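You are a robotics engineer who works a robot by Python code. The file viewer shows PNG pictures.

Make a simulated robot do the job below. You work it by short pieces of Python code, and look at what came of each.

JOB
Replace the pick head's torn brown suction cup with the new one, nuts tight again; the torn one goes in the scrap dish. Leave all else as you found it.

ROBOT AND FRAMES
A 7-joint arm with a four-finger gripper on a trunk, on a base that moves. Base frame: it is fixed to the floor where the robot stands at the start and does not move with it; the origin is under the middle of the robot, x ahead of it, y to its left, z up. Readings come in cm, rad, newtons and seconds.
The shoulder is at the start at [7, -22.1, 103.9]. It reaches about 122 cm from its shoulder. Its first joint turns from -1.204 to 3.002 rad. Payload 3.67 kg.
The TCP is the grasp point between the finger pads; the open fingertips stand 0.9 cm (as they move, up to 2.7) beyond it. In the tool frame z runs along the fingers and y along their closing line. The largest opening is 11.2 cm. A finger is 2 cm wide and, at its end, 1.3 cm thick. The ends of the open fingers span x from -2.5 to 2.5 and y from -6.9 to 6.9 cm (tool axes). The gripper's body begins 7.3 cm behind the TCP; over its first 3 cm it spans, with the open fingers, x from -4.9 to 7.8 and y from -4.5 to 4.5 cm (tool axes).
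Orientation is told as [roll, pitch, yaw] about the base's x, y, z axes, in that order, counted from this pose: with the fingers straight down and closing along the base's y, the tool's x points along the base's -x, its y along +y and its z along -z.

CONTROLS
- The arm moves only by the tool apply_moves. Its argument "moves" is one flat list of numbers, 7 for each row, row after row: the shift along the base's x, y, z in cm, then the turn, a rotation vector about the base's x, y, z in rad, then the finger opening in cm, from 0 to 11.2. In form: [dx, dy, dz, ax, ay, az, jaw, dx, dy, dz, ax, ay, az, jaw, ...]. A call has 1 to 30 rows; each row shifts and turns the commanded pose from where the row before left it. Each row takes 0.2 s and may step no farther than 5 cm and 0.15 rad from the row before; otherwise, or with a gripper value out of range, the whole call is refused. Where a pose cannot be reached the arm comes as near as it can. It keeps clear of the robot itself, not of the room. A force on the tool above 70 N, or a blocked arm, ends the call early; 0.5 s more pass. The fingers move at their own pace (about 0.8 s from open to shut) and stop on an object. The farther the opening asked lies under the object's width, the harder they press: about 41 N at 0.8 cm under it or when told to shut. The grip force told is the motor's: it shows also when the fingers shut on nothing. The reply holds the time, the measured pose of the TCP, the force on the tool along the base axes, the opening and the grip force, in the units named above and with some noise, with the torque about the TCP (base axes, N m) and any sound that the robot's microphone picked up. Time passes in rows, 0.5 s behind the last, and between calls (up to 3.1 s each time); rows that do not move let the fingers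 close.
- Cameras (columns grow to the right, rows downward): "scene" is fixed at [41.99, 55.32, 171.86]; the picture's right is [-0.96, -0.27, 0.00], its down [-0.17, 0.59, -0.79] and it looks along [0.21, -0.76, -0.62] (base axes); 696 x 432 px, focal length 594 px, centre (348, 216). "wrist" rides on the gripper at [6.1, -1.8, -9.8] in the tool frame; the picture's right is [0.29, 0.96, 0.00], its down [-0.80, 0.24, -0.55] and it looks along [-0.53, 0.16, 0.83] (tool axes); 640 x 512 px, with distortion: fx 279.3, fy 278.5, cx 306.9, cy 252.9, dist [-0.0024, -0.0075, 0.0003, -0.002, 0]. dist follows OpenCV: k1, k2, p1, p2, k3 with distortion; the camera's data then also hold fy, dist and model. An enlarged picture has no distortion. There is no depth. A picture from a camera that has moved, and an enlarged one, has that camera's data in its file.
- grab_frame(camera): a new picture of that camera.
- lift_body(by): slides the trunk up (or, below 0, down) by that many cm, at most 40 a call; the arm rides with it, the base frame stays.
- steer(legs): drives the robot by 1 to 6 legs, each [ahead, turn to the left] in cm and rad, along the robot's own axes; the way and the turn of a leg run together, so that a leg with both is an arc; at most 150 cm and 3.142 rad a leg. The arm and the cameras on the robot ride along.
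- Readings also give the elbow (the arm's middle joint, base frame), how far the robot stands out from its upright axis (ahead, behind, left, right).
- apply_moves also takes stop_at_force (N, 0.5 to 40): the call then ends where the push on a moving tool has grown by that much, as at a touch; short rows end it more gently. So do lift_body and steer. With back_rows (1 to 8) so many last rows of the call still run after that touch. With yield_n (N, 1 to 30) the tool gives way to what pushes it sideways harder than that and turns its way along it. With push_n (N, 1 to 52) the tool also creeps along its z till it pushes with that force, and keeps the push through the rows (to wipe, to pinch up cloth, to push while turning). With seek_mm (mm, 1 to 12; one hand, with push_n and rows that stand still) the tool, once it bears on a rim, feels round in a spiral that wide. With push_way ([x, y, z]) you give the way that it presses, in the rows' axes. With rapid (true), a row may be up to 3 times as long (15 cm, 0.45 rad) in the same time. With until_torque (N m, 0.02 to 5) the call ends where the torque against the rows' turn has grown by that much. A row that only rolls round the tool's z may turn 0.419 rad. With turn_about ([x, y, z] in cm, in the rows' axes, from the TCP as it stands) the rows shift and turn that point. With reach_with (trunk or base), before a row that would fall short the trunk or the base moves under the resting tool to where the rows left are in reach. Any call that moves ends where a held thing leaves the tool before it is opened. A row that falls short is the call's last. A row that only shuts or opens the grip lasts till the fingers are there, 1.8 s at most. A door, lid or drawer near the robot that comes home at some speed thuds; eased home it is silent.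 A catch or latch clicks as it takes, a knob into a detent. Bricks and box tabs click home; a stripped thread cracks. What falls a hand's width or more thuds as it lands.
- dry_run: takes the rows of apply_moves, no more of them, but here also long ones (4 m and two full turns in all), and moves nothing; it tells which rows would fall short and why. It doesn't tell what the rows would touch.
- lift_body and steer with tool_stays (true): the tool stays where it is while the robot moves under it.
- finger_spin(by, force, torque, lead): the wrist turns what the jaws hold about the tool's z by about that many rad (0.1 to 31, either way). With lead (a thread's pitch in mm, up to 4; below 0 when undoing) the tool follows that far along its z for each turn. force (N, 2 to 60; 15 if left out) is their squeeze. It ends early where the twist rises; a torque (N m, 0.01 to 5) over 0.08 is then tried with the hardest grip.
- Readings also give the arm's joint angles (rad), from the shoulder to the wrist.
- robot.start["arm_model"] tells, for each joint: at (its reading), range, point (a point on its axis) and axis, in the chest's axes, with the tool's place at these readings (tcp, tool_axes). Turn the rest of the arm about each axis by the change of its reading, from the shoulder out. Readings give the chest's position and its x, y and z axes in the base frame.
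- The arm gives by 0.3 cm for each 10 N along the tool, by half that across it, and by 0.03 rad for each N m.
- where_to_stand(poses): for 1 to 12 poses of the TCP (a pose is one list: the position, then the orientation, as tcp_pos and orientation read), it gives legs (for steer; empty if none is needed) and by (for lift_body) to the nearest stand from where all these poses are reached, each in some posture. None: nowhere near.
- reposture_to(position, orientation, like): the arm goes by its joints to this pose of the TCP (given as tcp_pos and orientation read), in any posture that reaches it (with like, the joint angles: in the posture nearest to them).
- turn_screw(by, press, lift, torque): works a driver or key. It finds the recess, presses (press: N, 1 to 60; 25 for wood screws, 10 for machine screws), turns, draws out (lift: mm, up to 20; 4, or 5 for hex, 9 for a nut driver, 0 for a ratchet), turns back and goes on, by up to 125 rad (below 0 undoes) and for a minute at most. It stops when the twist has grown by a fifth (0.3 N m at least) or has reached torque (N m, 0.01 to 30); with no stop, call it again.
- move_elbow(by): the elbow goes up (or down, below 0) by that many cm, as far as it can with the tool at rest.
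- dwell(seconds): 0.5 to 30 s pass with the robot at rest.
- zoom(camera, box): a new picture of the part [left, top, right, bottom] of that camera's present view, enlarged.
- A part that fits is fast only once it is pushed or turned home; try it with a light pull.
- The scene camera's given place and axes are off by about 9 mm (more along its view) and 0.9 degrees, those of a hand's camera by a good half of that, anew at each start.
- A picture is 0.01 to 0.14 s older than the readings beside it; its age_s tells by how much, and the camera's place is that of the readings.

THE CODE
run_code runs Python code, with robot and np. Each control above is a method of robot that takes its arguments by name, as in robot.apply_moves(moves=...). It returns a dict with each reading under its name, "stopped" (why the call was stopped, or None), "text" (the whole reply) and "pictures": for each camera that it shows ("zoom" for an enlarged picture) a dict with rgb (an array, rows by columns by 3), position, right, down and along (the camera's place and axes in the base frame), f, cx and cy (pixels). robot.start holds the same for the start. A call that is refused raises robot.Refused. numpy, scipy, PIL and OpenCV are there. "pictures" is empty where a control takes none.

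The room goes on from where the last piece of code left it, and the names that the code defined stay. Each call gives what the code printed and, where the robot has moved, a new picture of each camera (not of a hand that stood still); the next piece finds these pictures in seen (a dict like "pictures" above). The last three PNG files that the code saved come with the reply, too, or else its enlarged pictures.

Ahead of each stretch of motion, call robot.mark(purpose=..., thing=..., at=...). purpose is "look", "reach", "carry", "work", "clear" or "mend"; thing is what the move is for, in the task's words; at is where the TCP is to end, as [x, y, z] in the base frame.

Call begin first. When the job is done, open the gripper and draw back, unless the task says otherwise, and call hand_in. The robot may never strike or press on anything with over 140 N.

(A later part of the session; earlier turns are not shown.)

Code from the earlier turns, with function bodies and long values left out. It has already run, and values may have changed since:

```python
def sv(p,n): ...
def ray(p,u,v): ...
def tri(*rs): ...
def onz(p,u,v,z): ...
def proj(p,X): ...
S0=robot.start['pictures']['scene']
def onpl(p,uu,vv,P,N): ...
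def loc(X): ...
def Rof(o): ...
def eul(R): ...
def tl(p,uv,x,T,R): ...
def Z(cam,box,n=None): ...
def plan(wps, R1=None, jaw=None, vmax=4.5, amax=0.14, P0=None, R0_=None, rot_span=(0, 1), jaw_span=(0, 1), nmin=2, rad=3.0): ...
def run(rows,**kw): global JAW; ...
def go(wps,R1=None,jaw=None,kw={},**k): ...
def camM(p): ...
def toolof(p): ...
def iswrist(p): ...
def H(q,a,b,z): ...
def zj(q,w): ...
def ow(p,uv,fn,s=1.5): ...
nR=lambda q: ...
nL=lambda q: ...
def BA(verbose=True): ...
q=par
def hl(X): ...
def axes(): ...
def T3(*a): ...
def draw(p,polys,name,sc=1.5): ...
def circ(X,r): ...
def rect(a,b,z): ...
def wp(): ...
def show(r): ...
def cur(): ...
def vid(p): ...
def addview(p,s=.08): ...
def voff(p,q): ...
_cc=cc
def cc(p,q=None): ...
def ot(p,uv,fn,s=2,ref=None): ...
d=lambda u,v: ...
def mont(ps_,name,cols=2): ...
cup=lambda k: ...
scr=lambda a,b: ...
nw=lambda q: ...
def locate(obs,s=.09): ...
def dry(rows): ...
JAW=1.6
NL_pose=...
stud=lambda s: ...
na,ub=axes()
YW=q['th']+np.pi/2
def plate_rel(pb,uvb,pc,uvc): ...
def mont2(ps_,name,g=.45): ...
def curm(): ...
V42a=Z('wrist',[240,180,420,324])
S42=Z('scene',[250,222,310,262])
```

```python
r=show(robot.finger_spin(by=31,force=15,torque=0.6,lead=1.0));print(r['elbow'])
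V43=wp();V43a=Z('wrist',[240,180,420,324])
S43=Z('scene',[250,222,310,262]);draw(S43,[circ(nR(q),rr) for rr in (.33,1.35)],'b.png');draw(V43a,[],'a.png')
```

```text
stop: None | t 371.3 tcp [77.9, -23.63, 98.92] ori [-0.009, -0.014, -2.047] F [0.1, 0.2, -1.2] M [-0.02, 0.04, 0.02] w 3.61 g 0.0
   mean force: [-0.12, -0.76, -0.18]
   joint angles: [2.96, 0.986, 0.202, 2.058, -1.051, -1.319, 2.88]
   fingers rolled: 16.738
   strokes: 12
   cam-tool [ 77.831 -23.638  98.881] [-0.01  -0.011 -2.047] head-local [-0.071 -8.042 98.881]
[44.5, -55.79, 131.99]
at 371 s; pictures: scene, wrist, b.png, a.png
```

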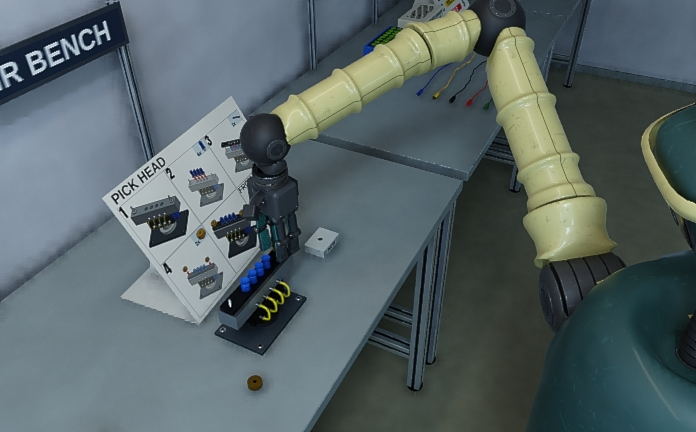

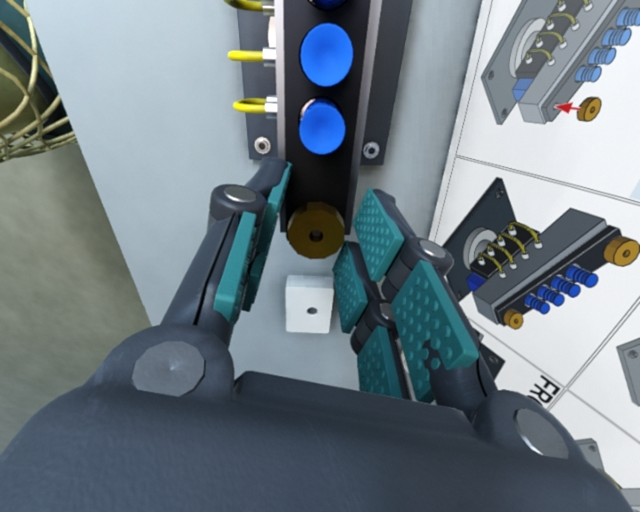

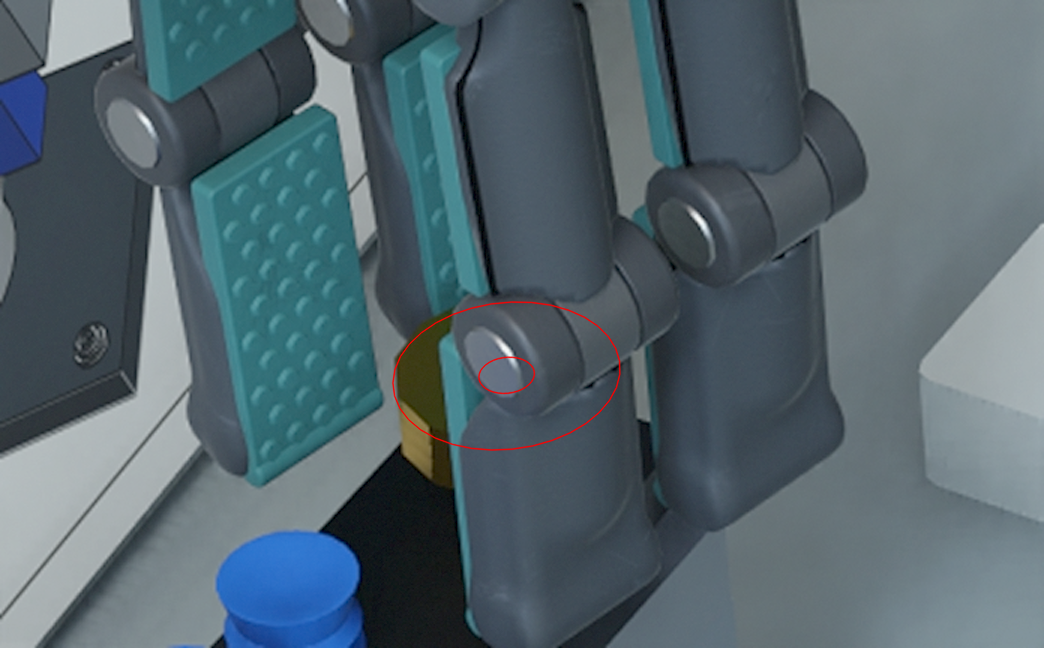

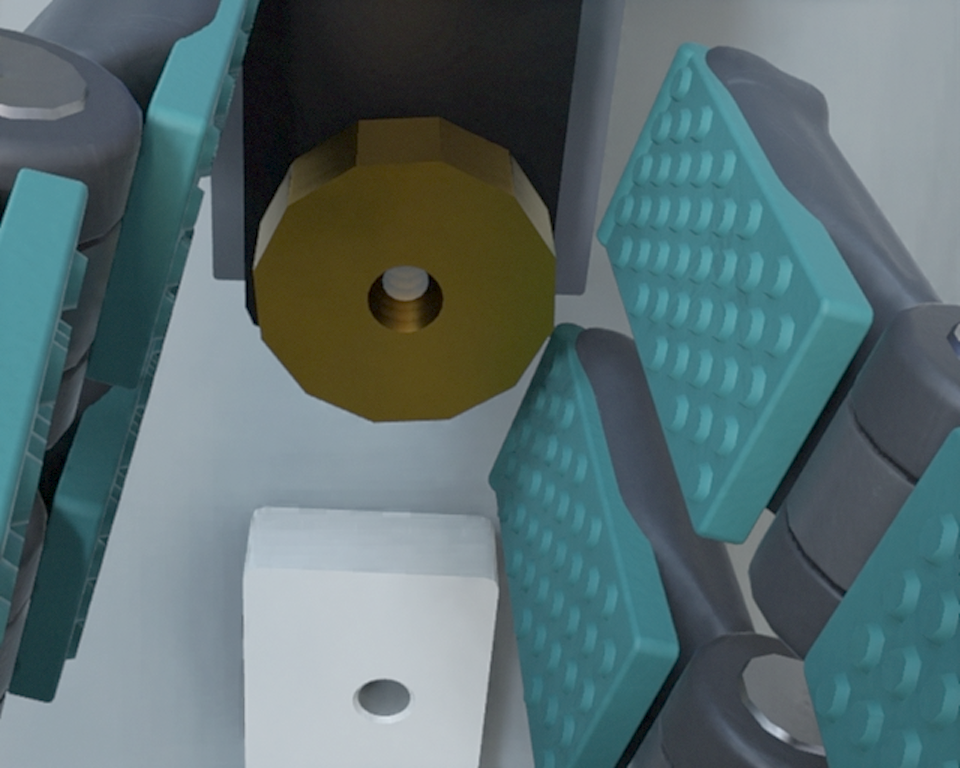

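```python
r=show(robot.finger_spin(by=16,force=15,torque=0.6,lead=1.0));print(r['elbow'])
V44=wp();V44a=Z('wrist',[240,180,420,324])
S44=Z('scene',[250,222,310,262]);draw(S44,[circ(nR(q),rr) for rr in (.33,1.35)],'b.png');draw(V44a,[],'a.png')
```

```text
stop: the arm has no room for the strokes | t 421.9 tcp [78.11, -23.72, 98.86] ori [-0.022, -0.021, -2.216] F [-2.5, -2.8, -0.3] M [-0.07, -0.13, 0.05] w 2.47 g 41.2
   joint angles: [2.957, 0.956, 0.182, 2.046, -1.016, -1.299, 3.021]
   fingers rolled: 6.632
   strokes: 9
   stopped: the arm has no room for the strokes
   cam-tool [ 77.841 -23.616  98.747] [-0.023 -0.02  -2.214] head-local [-0.066 -8.019 98.747]
[44.44, -54.91, 133.12]
at 422 s; pictures: scene, wrist, b.png, a.png
```

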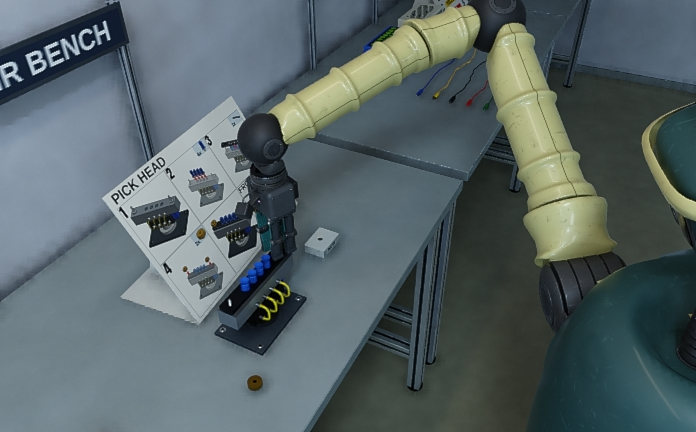

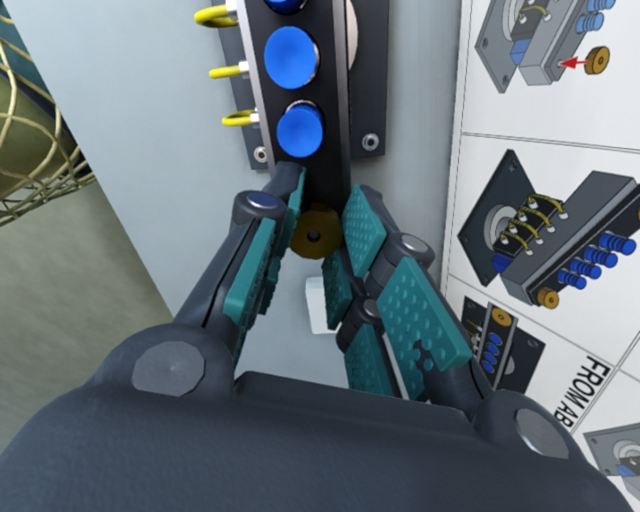

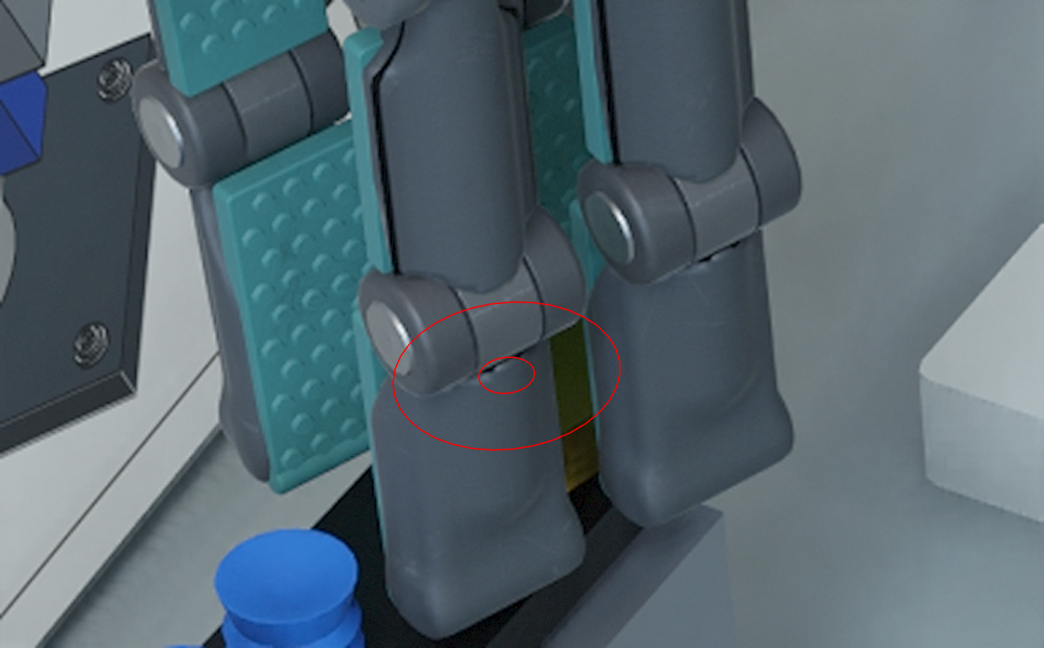

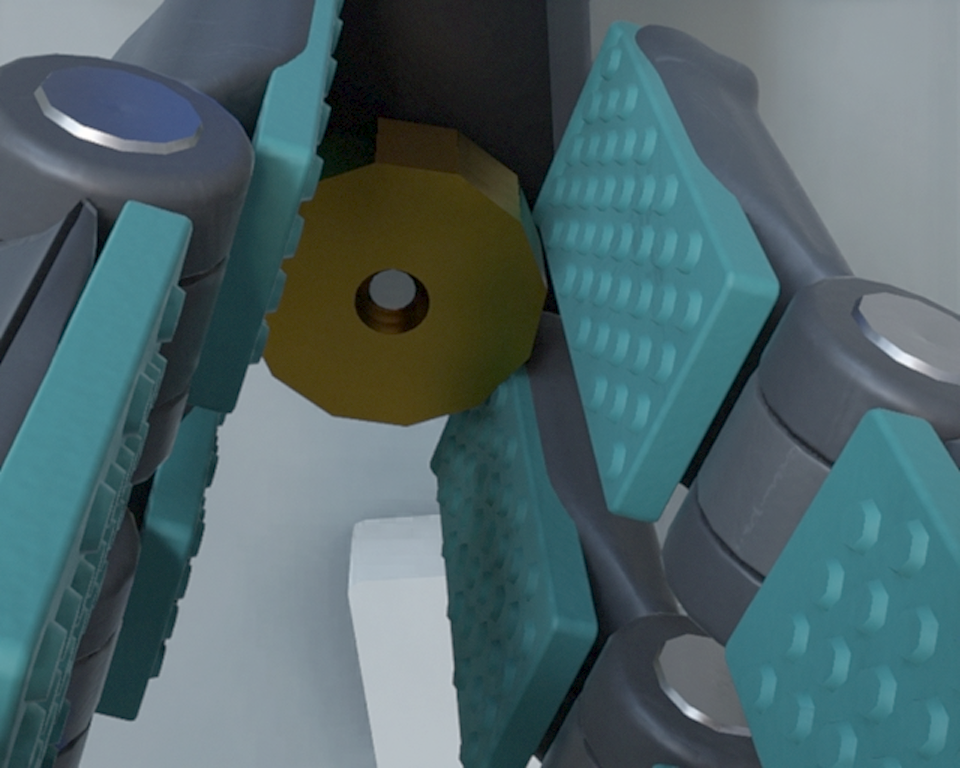

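```python
robot.mark(purpose='work',thing='right nut: new grip to tighten it',at=list(H(q,0,-q['ns'],99.0)))
p0=curm();Rc=cur()[1];y0=eul(Rc)[2];y1=YW+0.65
JAW=3.6;top=H(q,0,-q['ns']-.03,101.3);tg=H(q,0,-q['ns']-.03,99.0)
Ra=Rof([0,0,y0+.3]);Rb=Rof([0,0,y1-.2])
A_=plan([top],Ra,P0=p0,R0_=Rc,vmax=1.2)
tot=(y1-.2)-(y0+.3);nr=int(np.ceil(tot/.40))
B_=np.array([[0,0,0,0,0,tot/nr,JAW]]*nr)
rows=np.r_[[[0,0,0,0,0,0,JAW]],A_,B_]
if dry(rows):
    try: r=run(rows)
    except robot.Refused as e: print(e)
    V45=wp();V45a=Z('wrist',[230,140,410,284]);draw(V45a,[circ(nR(q),rr) for rr in (.33,1.35)]+[circ(np.r_[cur()[0][:2],q['zn']],.05)],'a.png')
    S45=Z('scene',[250,222,310,262]);draw(S45,[circ(nR(q),rr) for rr in (.33,1.35)],'b.png')
```

```text
dry: 14 every row is in reach
stop: None | t 426.1 tcp [78.13, -23.63, 101.53] ori [0.002, 0.005, 1.807] F [0.5, 0.9, 0.5] M [0.02, 0.0, -0.01] w 3.58 g 0.1
   joint angles: [2.676, 1.253, 0.714, 2.04, -1.218, -1.642, -0.846]
   joints allow a turn about the tool's z of: [3.84, -2.094]
   cam-tool [ 78.057 -23.667 101.336] [0.003 0.005 1.809] head-local [  0.156  -8.023 101.336]
at 426 s; pictures: scene, wrist, a.png, b.png
```

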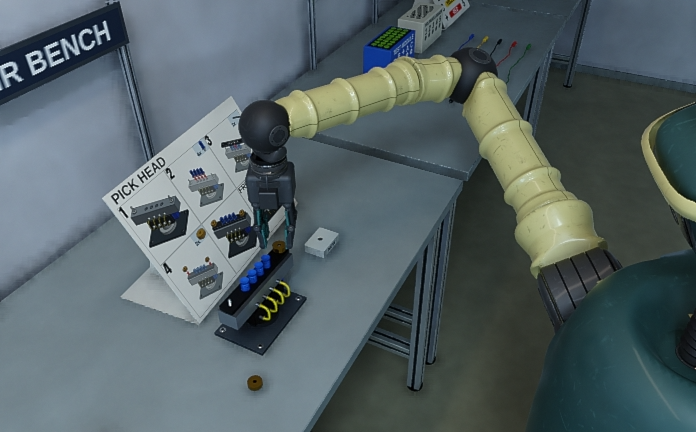

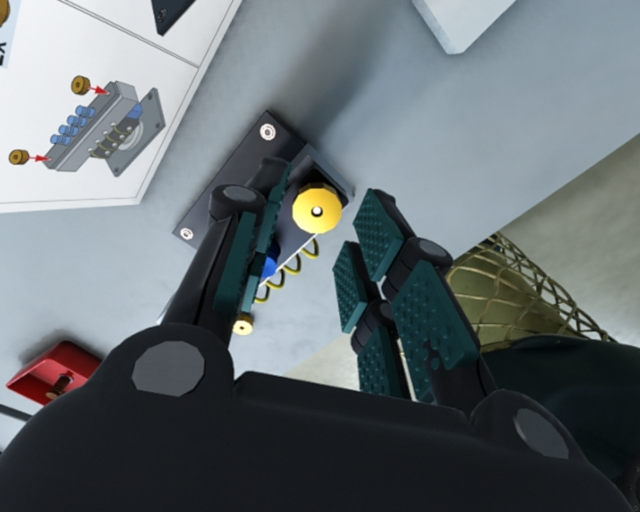

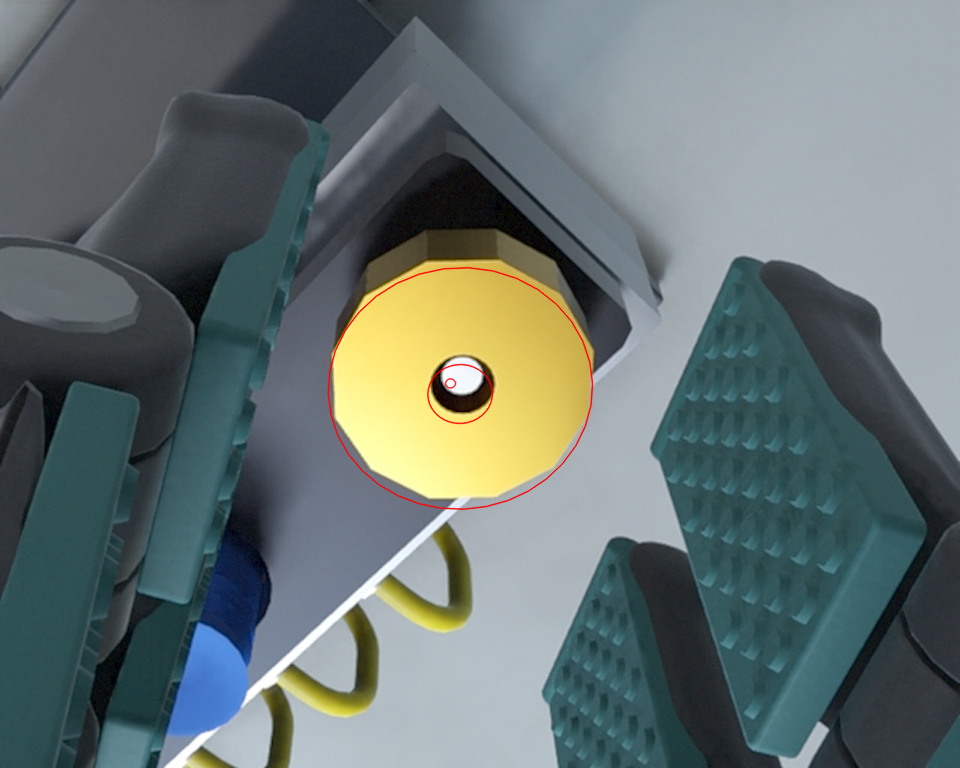

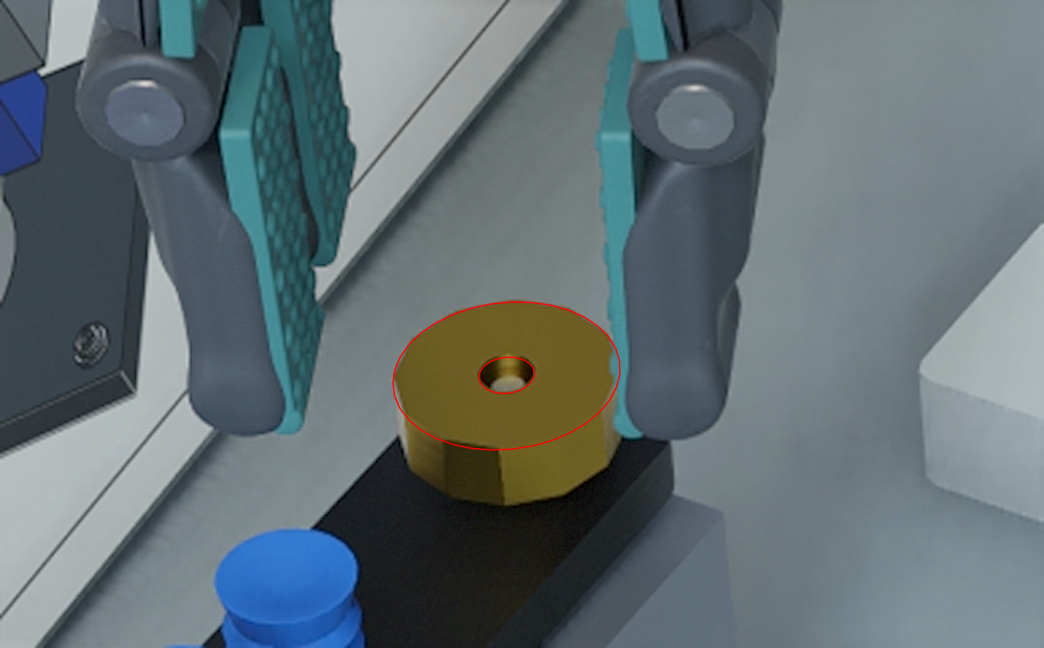

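```python
p0=locate([(V45a,d(463,384),nR(q)+[0,0,.03]),(V45,(267.5,131.5),scr(1,-1)(q)),(V45,(187,234),scr(1,1)(q))])
tg=H(q,0,-q['ns']-.02,99.0)
r=go([tg+[0,0,1.5],tg],Rof([0,0,YW+0.62]),3.3,P0=p0,vmax=.9,rad=.7,jaw_span=(0,.3))
r=show(robot.finger_spin(by=6,force=15,torque=0.6,lead=1.0));print(r['elbow'])
V46=wp();V46a=Z('wrist',[240,180,420,324])
S46=Z('scene',[250,222,310,262]);draw(S46,[circ(nR(q),rr) for rr in (.33,1.35)],'b.png');draw(V46a,[],'a.png')
```

```text
locate off [-0.01   0.092  0.107] res [ 0.1 -0.3  0.5  0.8 -1.   0.2 -0.2  0.8  0.6] local [  0.126  -7.935 101.443]
stop: None | t 427.3 tcp [78.01, -23.71, 98.91] ori [0.0, -0.007, 1.978] F [-0.4, -0.2, 1.7] M [0.0, 0.01, -0.03] w 3.32 g 0.1
   joint angles: [2.651, 1.276, 0.703, 2.063, -1.248, -1.611, -1.009]
   joints allow a turn about the tool's z of: [4.014, -1.92]
   cam-tool [ 77.841 -23.49   98.85 ] [ 0.    -0.005  1.98 ] head-local [-0.092 -7.896 98.85 ]
stop: the twist at the wrist rose to the torque asked for | t 437.5 tcp [78.06, -23.72, 98.93] ori [0.001, 0.006, -0.313] F [-0.7, 0.4, 0.7] M [0.01, -0.01, -0.04] w 3.68 g 0.1
   mean force: [-0.05, -0.16, -0.36]
   joint angles: [2.883, 1.131, 0.37, 2.059, -1.15, -1.449, 1.215]
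   fingers rolled: 2.077
   strokes: 3
   stopped: the twist at the wrist rose to the torque asked for
   cam-tool [ 77.757 -23.679  98.699] [-0.001  0.01  -0.31 ] head-local [-0.135 -8.098 98.699]
[46.0, -58.97, 125.67]
at 438 s; pictures: scene, wrist, b.png, a.png
```

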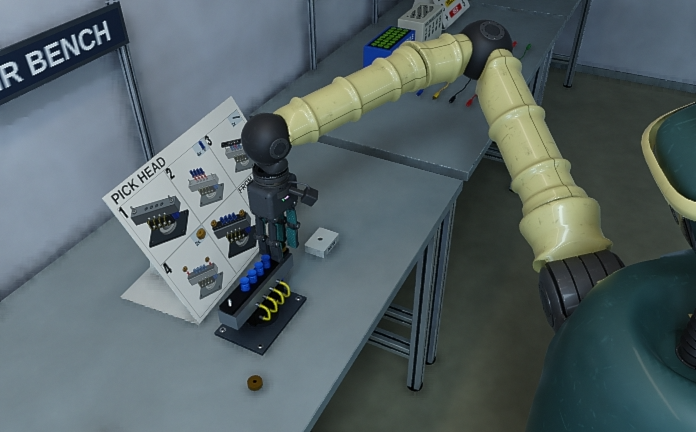

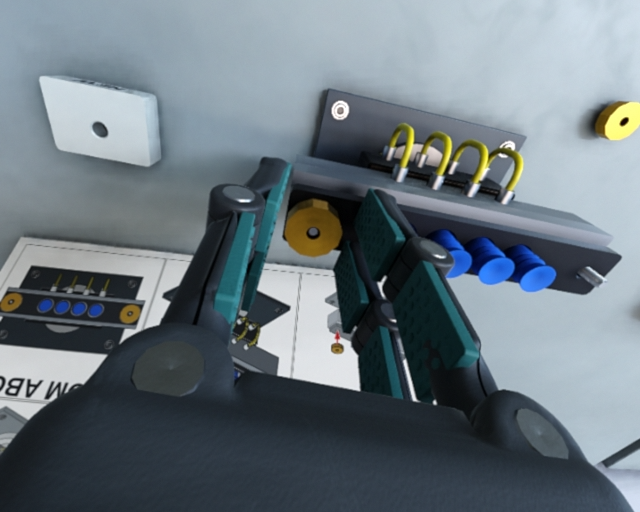

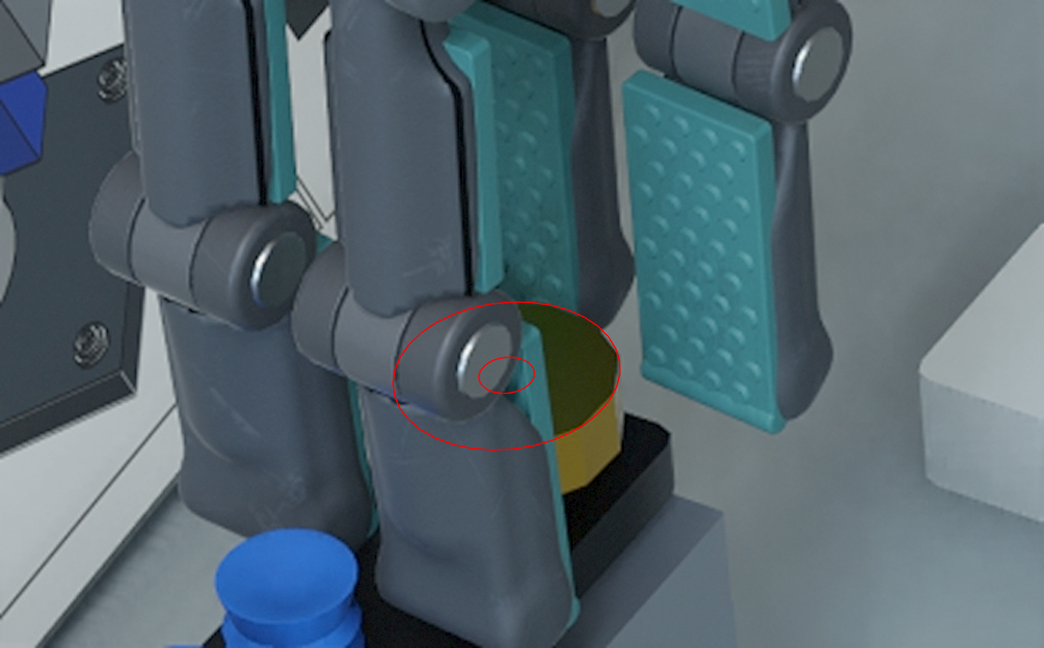

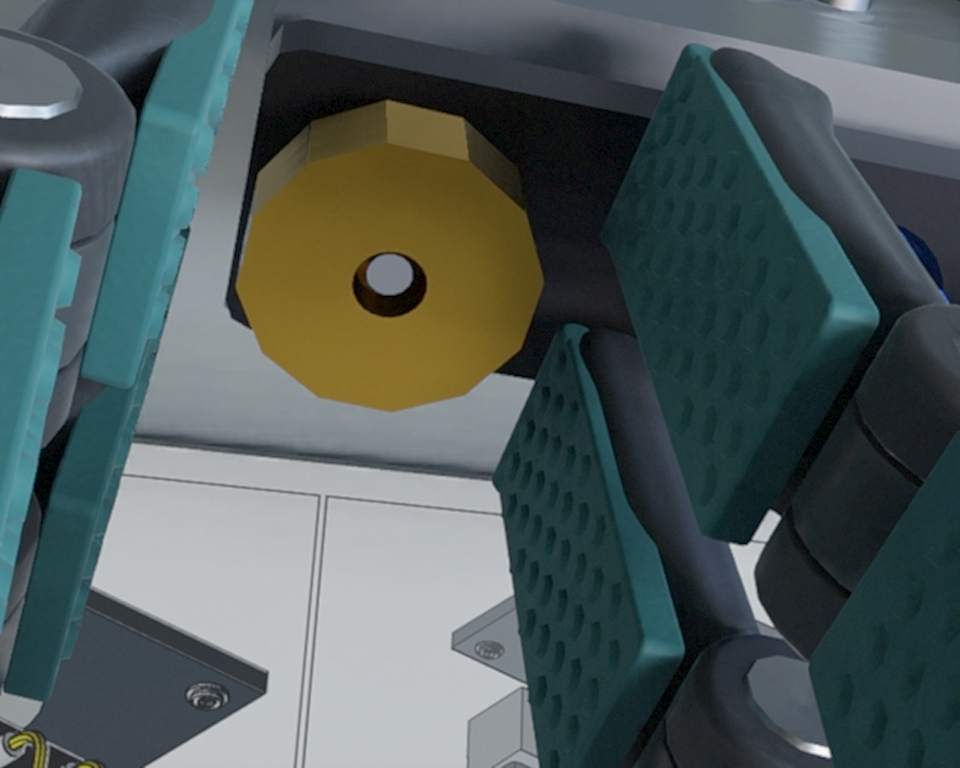

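```python
JAW=3.7;p0=curm()
robot.mark(purpose='clear',thing='right nut, tight',at=list(p0+[0,0,2]))
run([[0,0,.6,0,0,0,3.7],[0,0,1.6,0,0,0,3.7]])
X=onz(cc(S0),255.3,381,86.3);print(hl(X),hl(NL_pose[0]))
tgl=H(q,-8.0,13.97,87.9);RnL2=Rof([0,0,2.063-np.pi/6])
rows=plan([p0+[0,0,6],H(q,-8.5,12,103),tgl+[0,0,8],tgl+[0,0,3]],RnL2,4.2,P0=p0+[0,0,2.2],rad=4,vmax=4.2,amax=.148,rot_span=(.03,.92))
if dry(rows):
    robot.mark(purpose='reach',thing='left nut on the bench',at=list(tgl))
    r=run(rows);print(r['elbow'])
    V47=wp();V47a=Z('wrist',[230,140,410,284]);draw(V47a,[circ(cur()[0]-[0,0,4.7],rr) for rr in (.33,1.35)],'a.png')
    c=proj(cc(S0),tgl);S47=Z('scene',[c[0]-45,c[1]-40,c[0]+45,c[1]+20]);draw(S47,[],'b.png')
```

```text
stop: None | t 438.3 tcp [77.98, -23.78, 101.13] ori [-0.001, 0.004, -0.314] F [-0.9, -0.4, -0.1] M [0.0, -0.03, 0.01] w 3.68 g 0.0
   joint angles: [2.841, 1.176, 0.485, 2.044, -1.159, -1.539, 1.234]
   joints allow a turn about the tool's z of: [1.745, -4.189]
   cam-tool [ 77.855 -23.75  100.969] [ 0.001  0.005 -0.311] head-local [ -0.024  -8.147 100.969]
[-8.135 14.006 86.3  ] [-8.086 13.889 87.76 ]
dry: 18 every row is in reach
stop: None | t 442.4 tcp [74.99, -0.37, 91.15] ori [0.0, 0.005, 1.536] F [0.1, 0.3, -0.1] M [-0.02, 0.04, -0.04] w 4.31 g 0.0
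   joint angles: [2.278, 0.867, 0.916, 2.124, -1.23, -1.292, -0.175]
   joints allow a turn about the tool's z of: [4.538, -2.793]
   cam-tool [74.92  -0.442 90.984] [-0.001  0.004  1.537] head-local [-7.784 14.027 90.984]
[61.89, -45.21, 125.3]
at 442 s; pictures: scene, wrist, a.png, b.png
```

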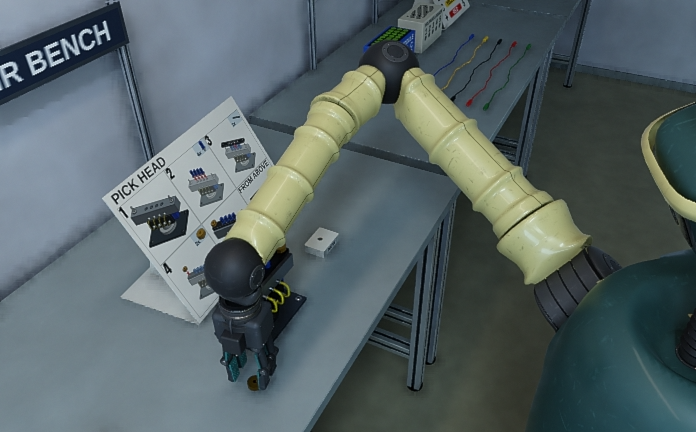

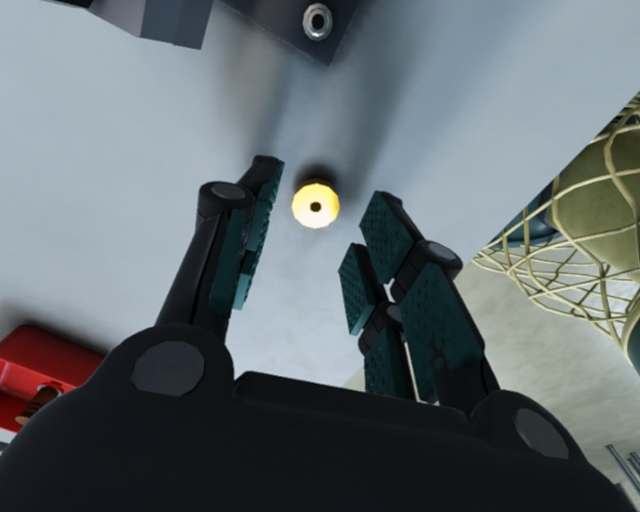

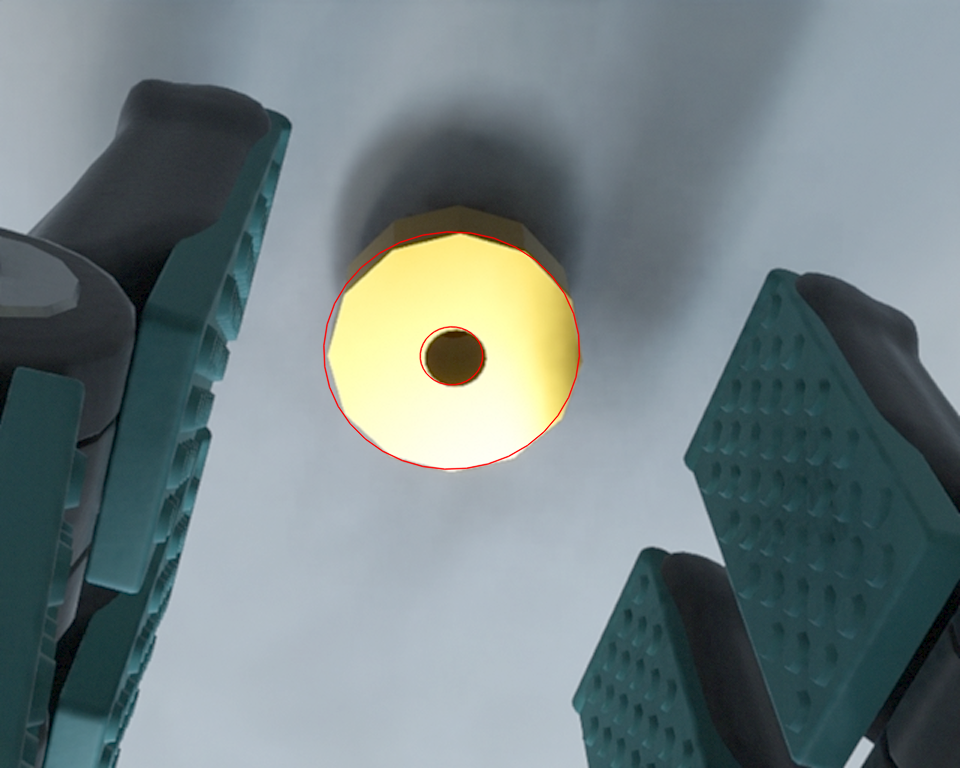

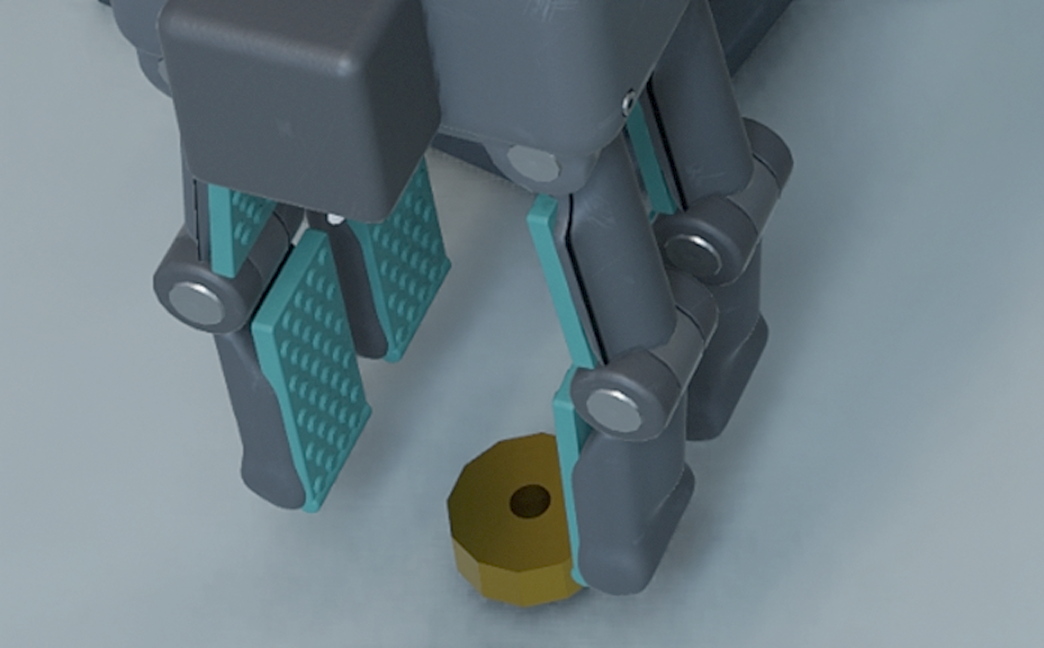

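```python
p0=cur()[0];X=onz(_cc(V47a),*d(456,358),p0[2]-4.8);dv=X-p0+[0,0,1.8];print(dv)
rows=plan([p0+dv+[0,0,1.6],p0+dv],RnL2,3.6,vmax=1.0,rad=.8)
r=run(np.r_[rows,[[0,0,0,0,0,0,3.6],[0,0,0,0,0,0,1.8]]])
p0=curm();tg=H(q,0,q['ns'],103.2);RL=Rof([0,0,2.1])
rows=plan([p0+[0,0,15],tg+[0,0,1.5],tg],RL,P0=p0,rad=3.5,vmax=3.8,rot_span=(.25,.95))
if dry(rows):
    robot.mark(purpose='carry',thing='left nut onto its stud',at=list(H(q,0,q['ns'],99.5)))
    r=run(rows);print(r['elbow'])
    V48=wp();V48b=Z('wrist',[220,150,400,294])
    draw(V48b,[circ(cur()[0]-[0,0,1.72],rr) for rr in (.33,1.35)]+[circ(stud(1)(q),.2)],'a.png')
    S48=Z('scene',[185,255,275,320]);draw(S48,[],'b.png')
```

```text
[-0.073  0.054 -3.   ]
stop: None | t 444.5 tcp [74.82, -0.39, 88.04] ori [-0.003, -0.008, 1.544] F [-0.6, -1.3, 0.2] M [-0.01, 0.01, -0.05] w 2.44 g 24.2
   mean force: [0.02, 0.0, 0.44]
   joint angles: [2.239, 0.871, 0.901, 2.138, -1.281, -1.244, -0.164]
   joints allow a turn about the tool's z of: [4.538, -2.793]
   cam-tool [74.816 -0.277 87.969] [-0.004 -0.009  1.545] head-local [-7.92  14.167 87.969]
dry: 9 every row is in reach
stop: None | t 446.8 tcp [81.3, -8.14, 103.28] ori [0.006, 0.007, 2.095] F [-0.1, 0.2, -0.6] M [-0.05, -0.03, 0.04] w 2.44 g 23.5
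   joint angles: [2.347, 0.983, 1.03, 1.939, -1.148, -1.564, -0.956]
   joints allow a turn about the tool's z of: [5.236, -2.094]
   cam-tool [ 81.192  -8.105 103.157] [0.006 0.009 2.096] head-local [ -0.044   7.85  103.157]
[58.49, -49.99, 124.78]
at 447 s; pictures: scene, wrist, a.png, b.png
```

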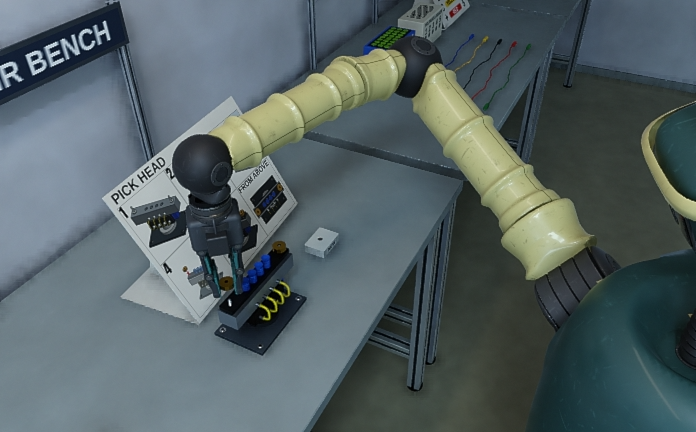

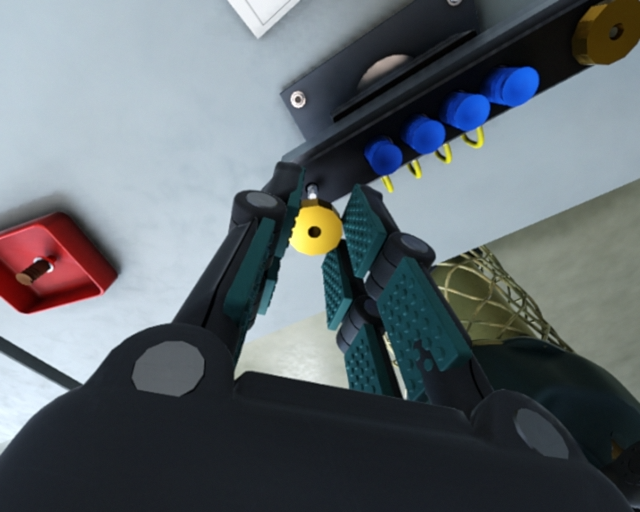

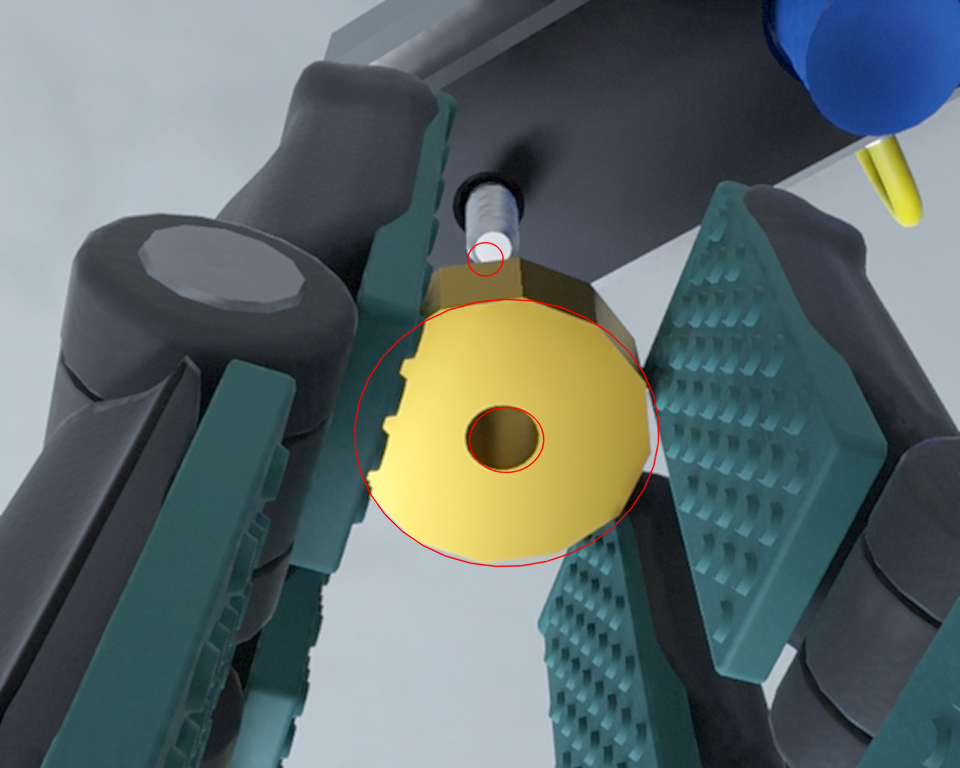

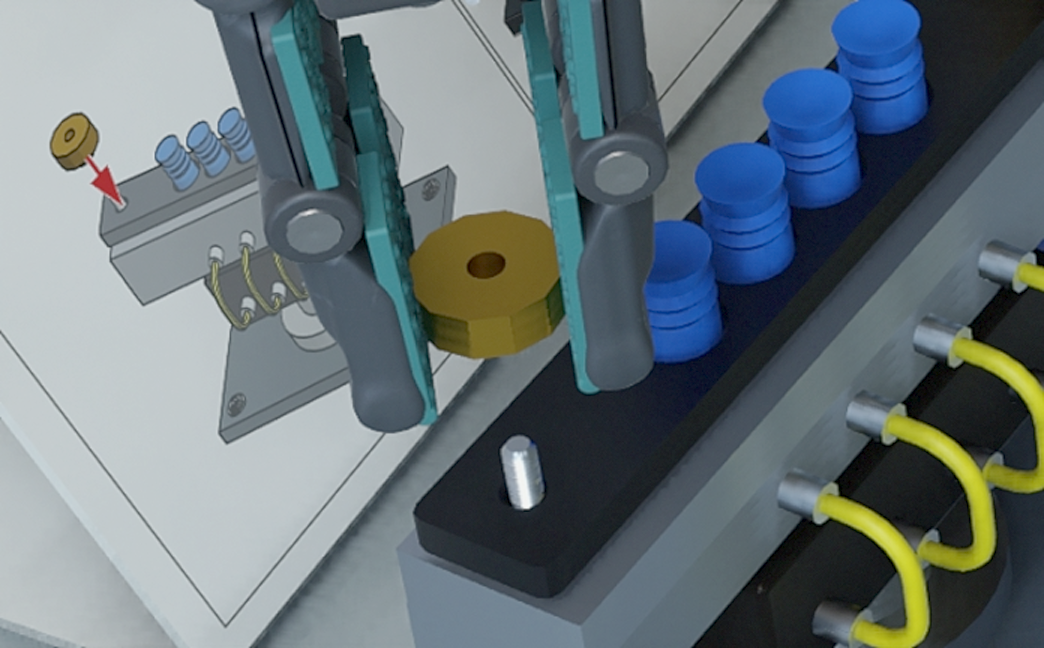

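```python
addview(V48,.12);ow(V48b,d(493,248),stud(1),1.5);ow(V48,(298,100),scr(1,1),.6);ow(V48b,d(880,67),cup(1.5),4)
for uv,s in zip([(314,233),(621,174)],(-1,1)): ot(S48,d(*uv),lambda q,s=s:(-q['xj'],s*(1.22+q['dj']),zj(q,2.44)),1.5,V48)
BA(False)
nn,e=T3((S48,d(486,265)),(V48b,d(502,438)));ss,e2=T3((S48,d(518,443)),(V48b,d(493,248)));print(nn,e,ss,e2,hl(cur()[0]+voff(V48,q)))
dl=ss-nn;dv=dl[0]*na+dl[1]*ub+[0,0,dl[2]+1.4+.35];print(dl,dv)
p0=cur()[0]
r=go([p0+dv+[0,0,1],p0+dv],Rof([0,-.002,2.1]),vmax=.9,rad=.5)
V49=wp();V49a=Z('wrist',[270,70,450,214])
S49=Z('scene',[200,272,260,312]);draw(S49,[circ(H(q,0,q['ns'],q['zt']+1.75),rr) for rr in (.33,1.35)],'b.png');draw(V49a,[circ(cup(k)(q),.8) for k in (.5,1.5)],'a.png')
```

```text
[ -0.031   7.994 101.489] [0.01 0.01] [ 0.02   7.986 97.125] [0.02 0.02] [ -0.044   7.971 103.231]
[ 0.051 -0.008 -4.364] [ 0.048 -0.019 -2.614]
stop: None | t 448.0 tcp [81.35, -8.25, 100.64] ori [-0.002, -0.01, 2.1] F [-0.2, -0.5, -0.9] M [0.0, 0.0, 0.0] w 2.44 g 24.1
   joint angles: [2.328, 0.998, 1.011, 1.96, -1.171, -1.518, -0.96]
   joints allow a turn about the tool's z of: [5.236, -2.094]
   cam-tool [ 81.172  -8.201 100.695] [-0.002 -0.009  2.102] head-local [ -0.044   7.759 100.695]
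at 448 s; pictures: scene, wrist, b.png, a.png
```

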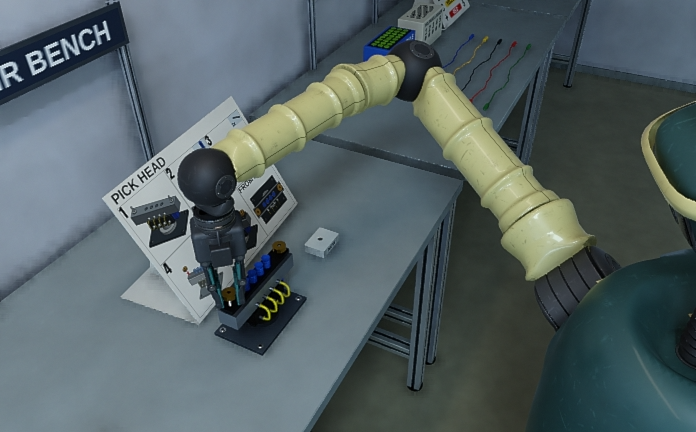

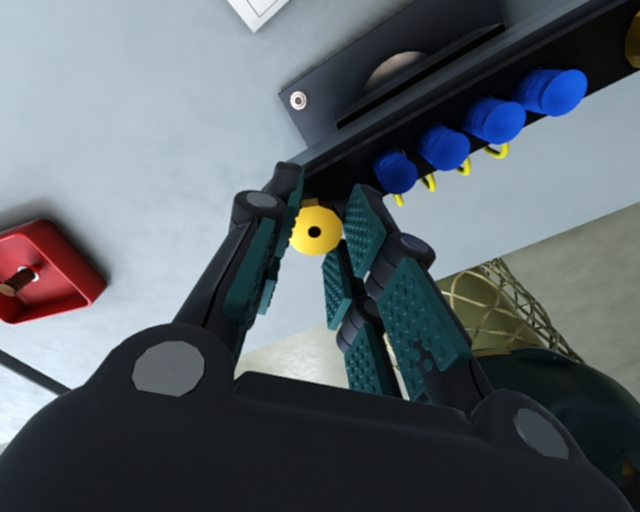

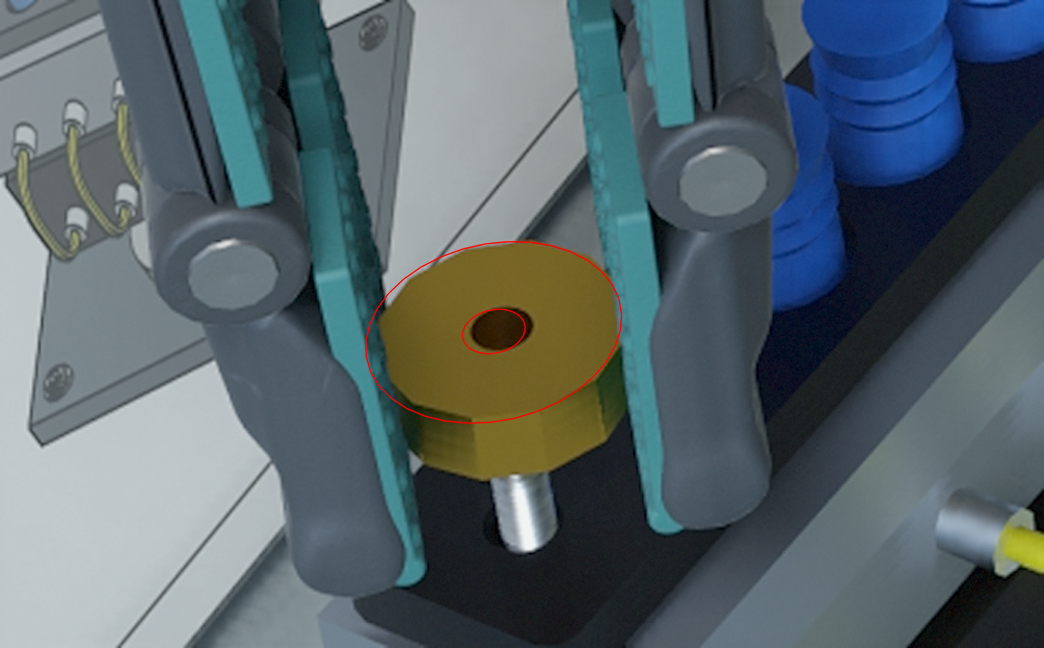

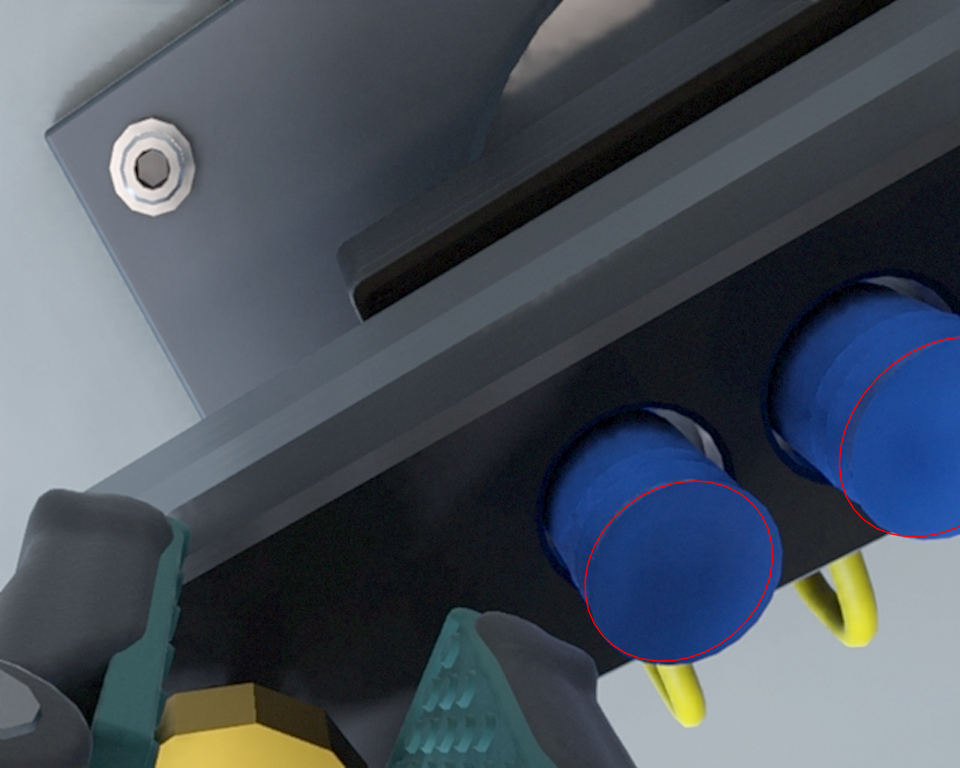

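```python
V49b=Z('wrist',[220,150,400,294])
addview(V49,.12);ow(V49a,d(152,169),scr(1,1),2);ow(V49a,d(686,571),cup(1.5),3)
for uv,s in zip([(233,275),(722,181)],(-1,1)): ot(S49,d(*uv),lambda q,s=s:(-q['xj'],s*(1.22+q['dj']),zj(q,2.44)),2,V49)
BA(False)
nn,e=T3((S49,d(502,329)),(V49b,d(502,438)));ss,e2=T3((S48,d(518,443)),(V48b,d(493,248)));print(nn,e,ss)
dl=ss-nn;dv=dl[0]*na+dl[1]*ub
robot.mark(purpose='work',thing='left nut: start it on its stud and tighten it',at=list(H(q,0,q['ns'],99.0)))
r=run([list(dv+[0,0,-.15])+[0,0,0,JAW]])
r=run([[0,0,0,0,0,0,JAW]]*8,push_n=6)
V50=wp();V50a=Z('wrist',[240,180,420,324]);draw(V50a,[],'a.png')
S50=Z('scene',[200,272,260,312]);draw(S50,[circ(H(q,0,q['ns'],q['zn']+.4),rr) for rr in (.33,1.35)],'b.png')
```

```text
[-0.041  7.912 98.861] [0.01 0.01] [ 0.017  7.98  97.14 ]
stop: None | t 448.7 tcp [81.49, -8.19, 100.6] ori [-0.002, -0.01, 2.1] F [0.6, -0.2, -0.7] M [-0.01, 0.02, 0.0] w 2.44 g 24.1
   joint angles: [2.325, 0.997, 1.009, 1.958, -1.171, -1.515, -0.96]
   joints allow a turn about the tool's z of: [5.236, -2.094]
   cam-tool [ 81.267  -8.056 100.503] [-0.004 -0.01   2.103] head-local [  0.02    7.929 100.503]
stop: None | t 450.4 tcp [81.36, -8.02, 99.48] ori [0.0, -0.008, 2.1] F [0.3, -2.1, 6.6] M [-0.11, 0.06, 0.01] w 2.44 g 23.9
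   mean force: [-0.03, -1.05, 1.3]
   joint angles: [2.318, 0.997, 0.998, 1.965, -1.182, -1.501, -0.956]
   joints allow a turn about the tool's z of: [5.236, -2.094]
   cam-tool [81.207 -8.05  99.503] [-0.001 -0.007  2.103] head-local [-0.041  7.923 99.503]
at 450 s; pictures: scene, wrist, a.png, b.png
```

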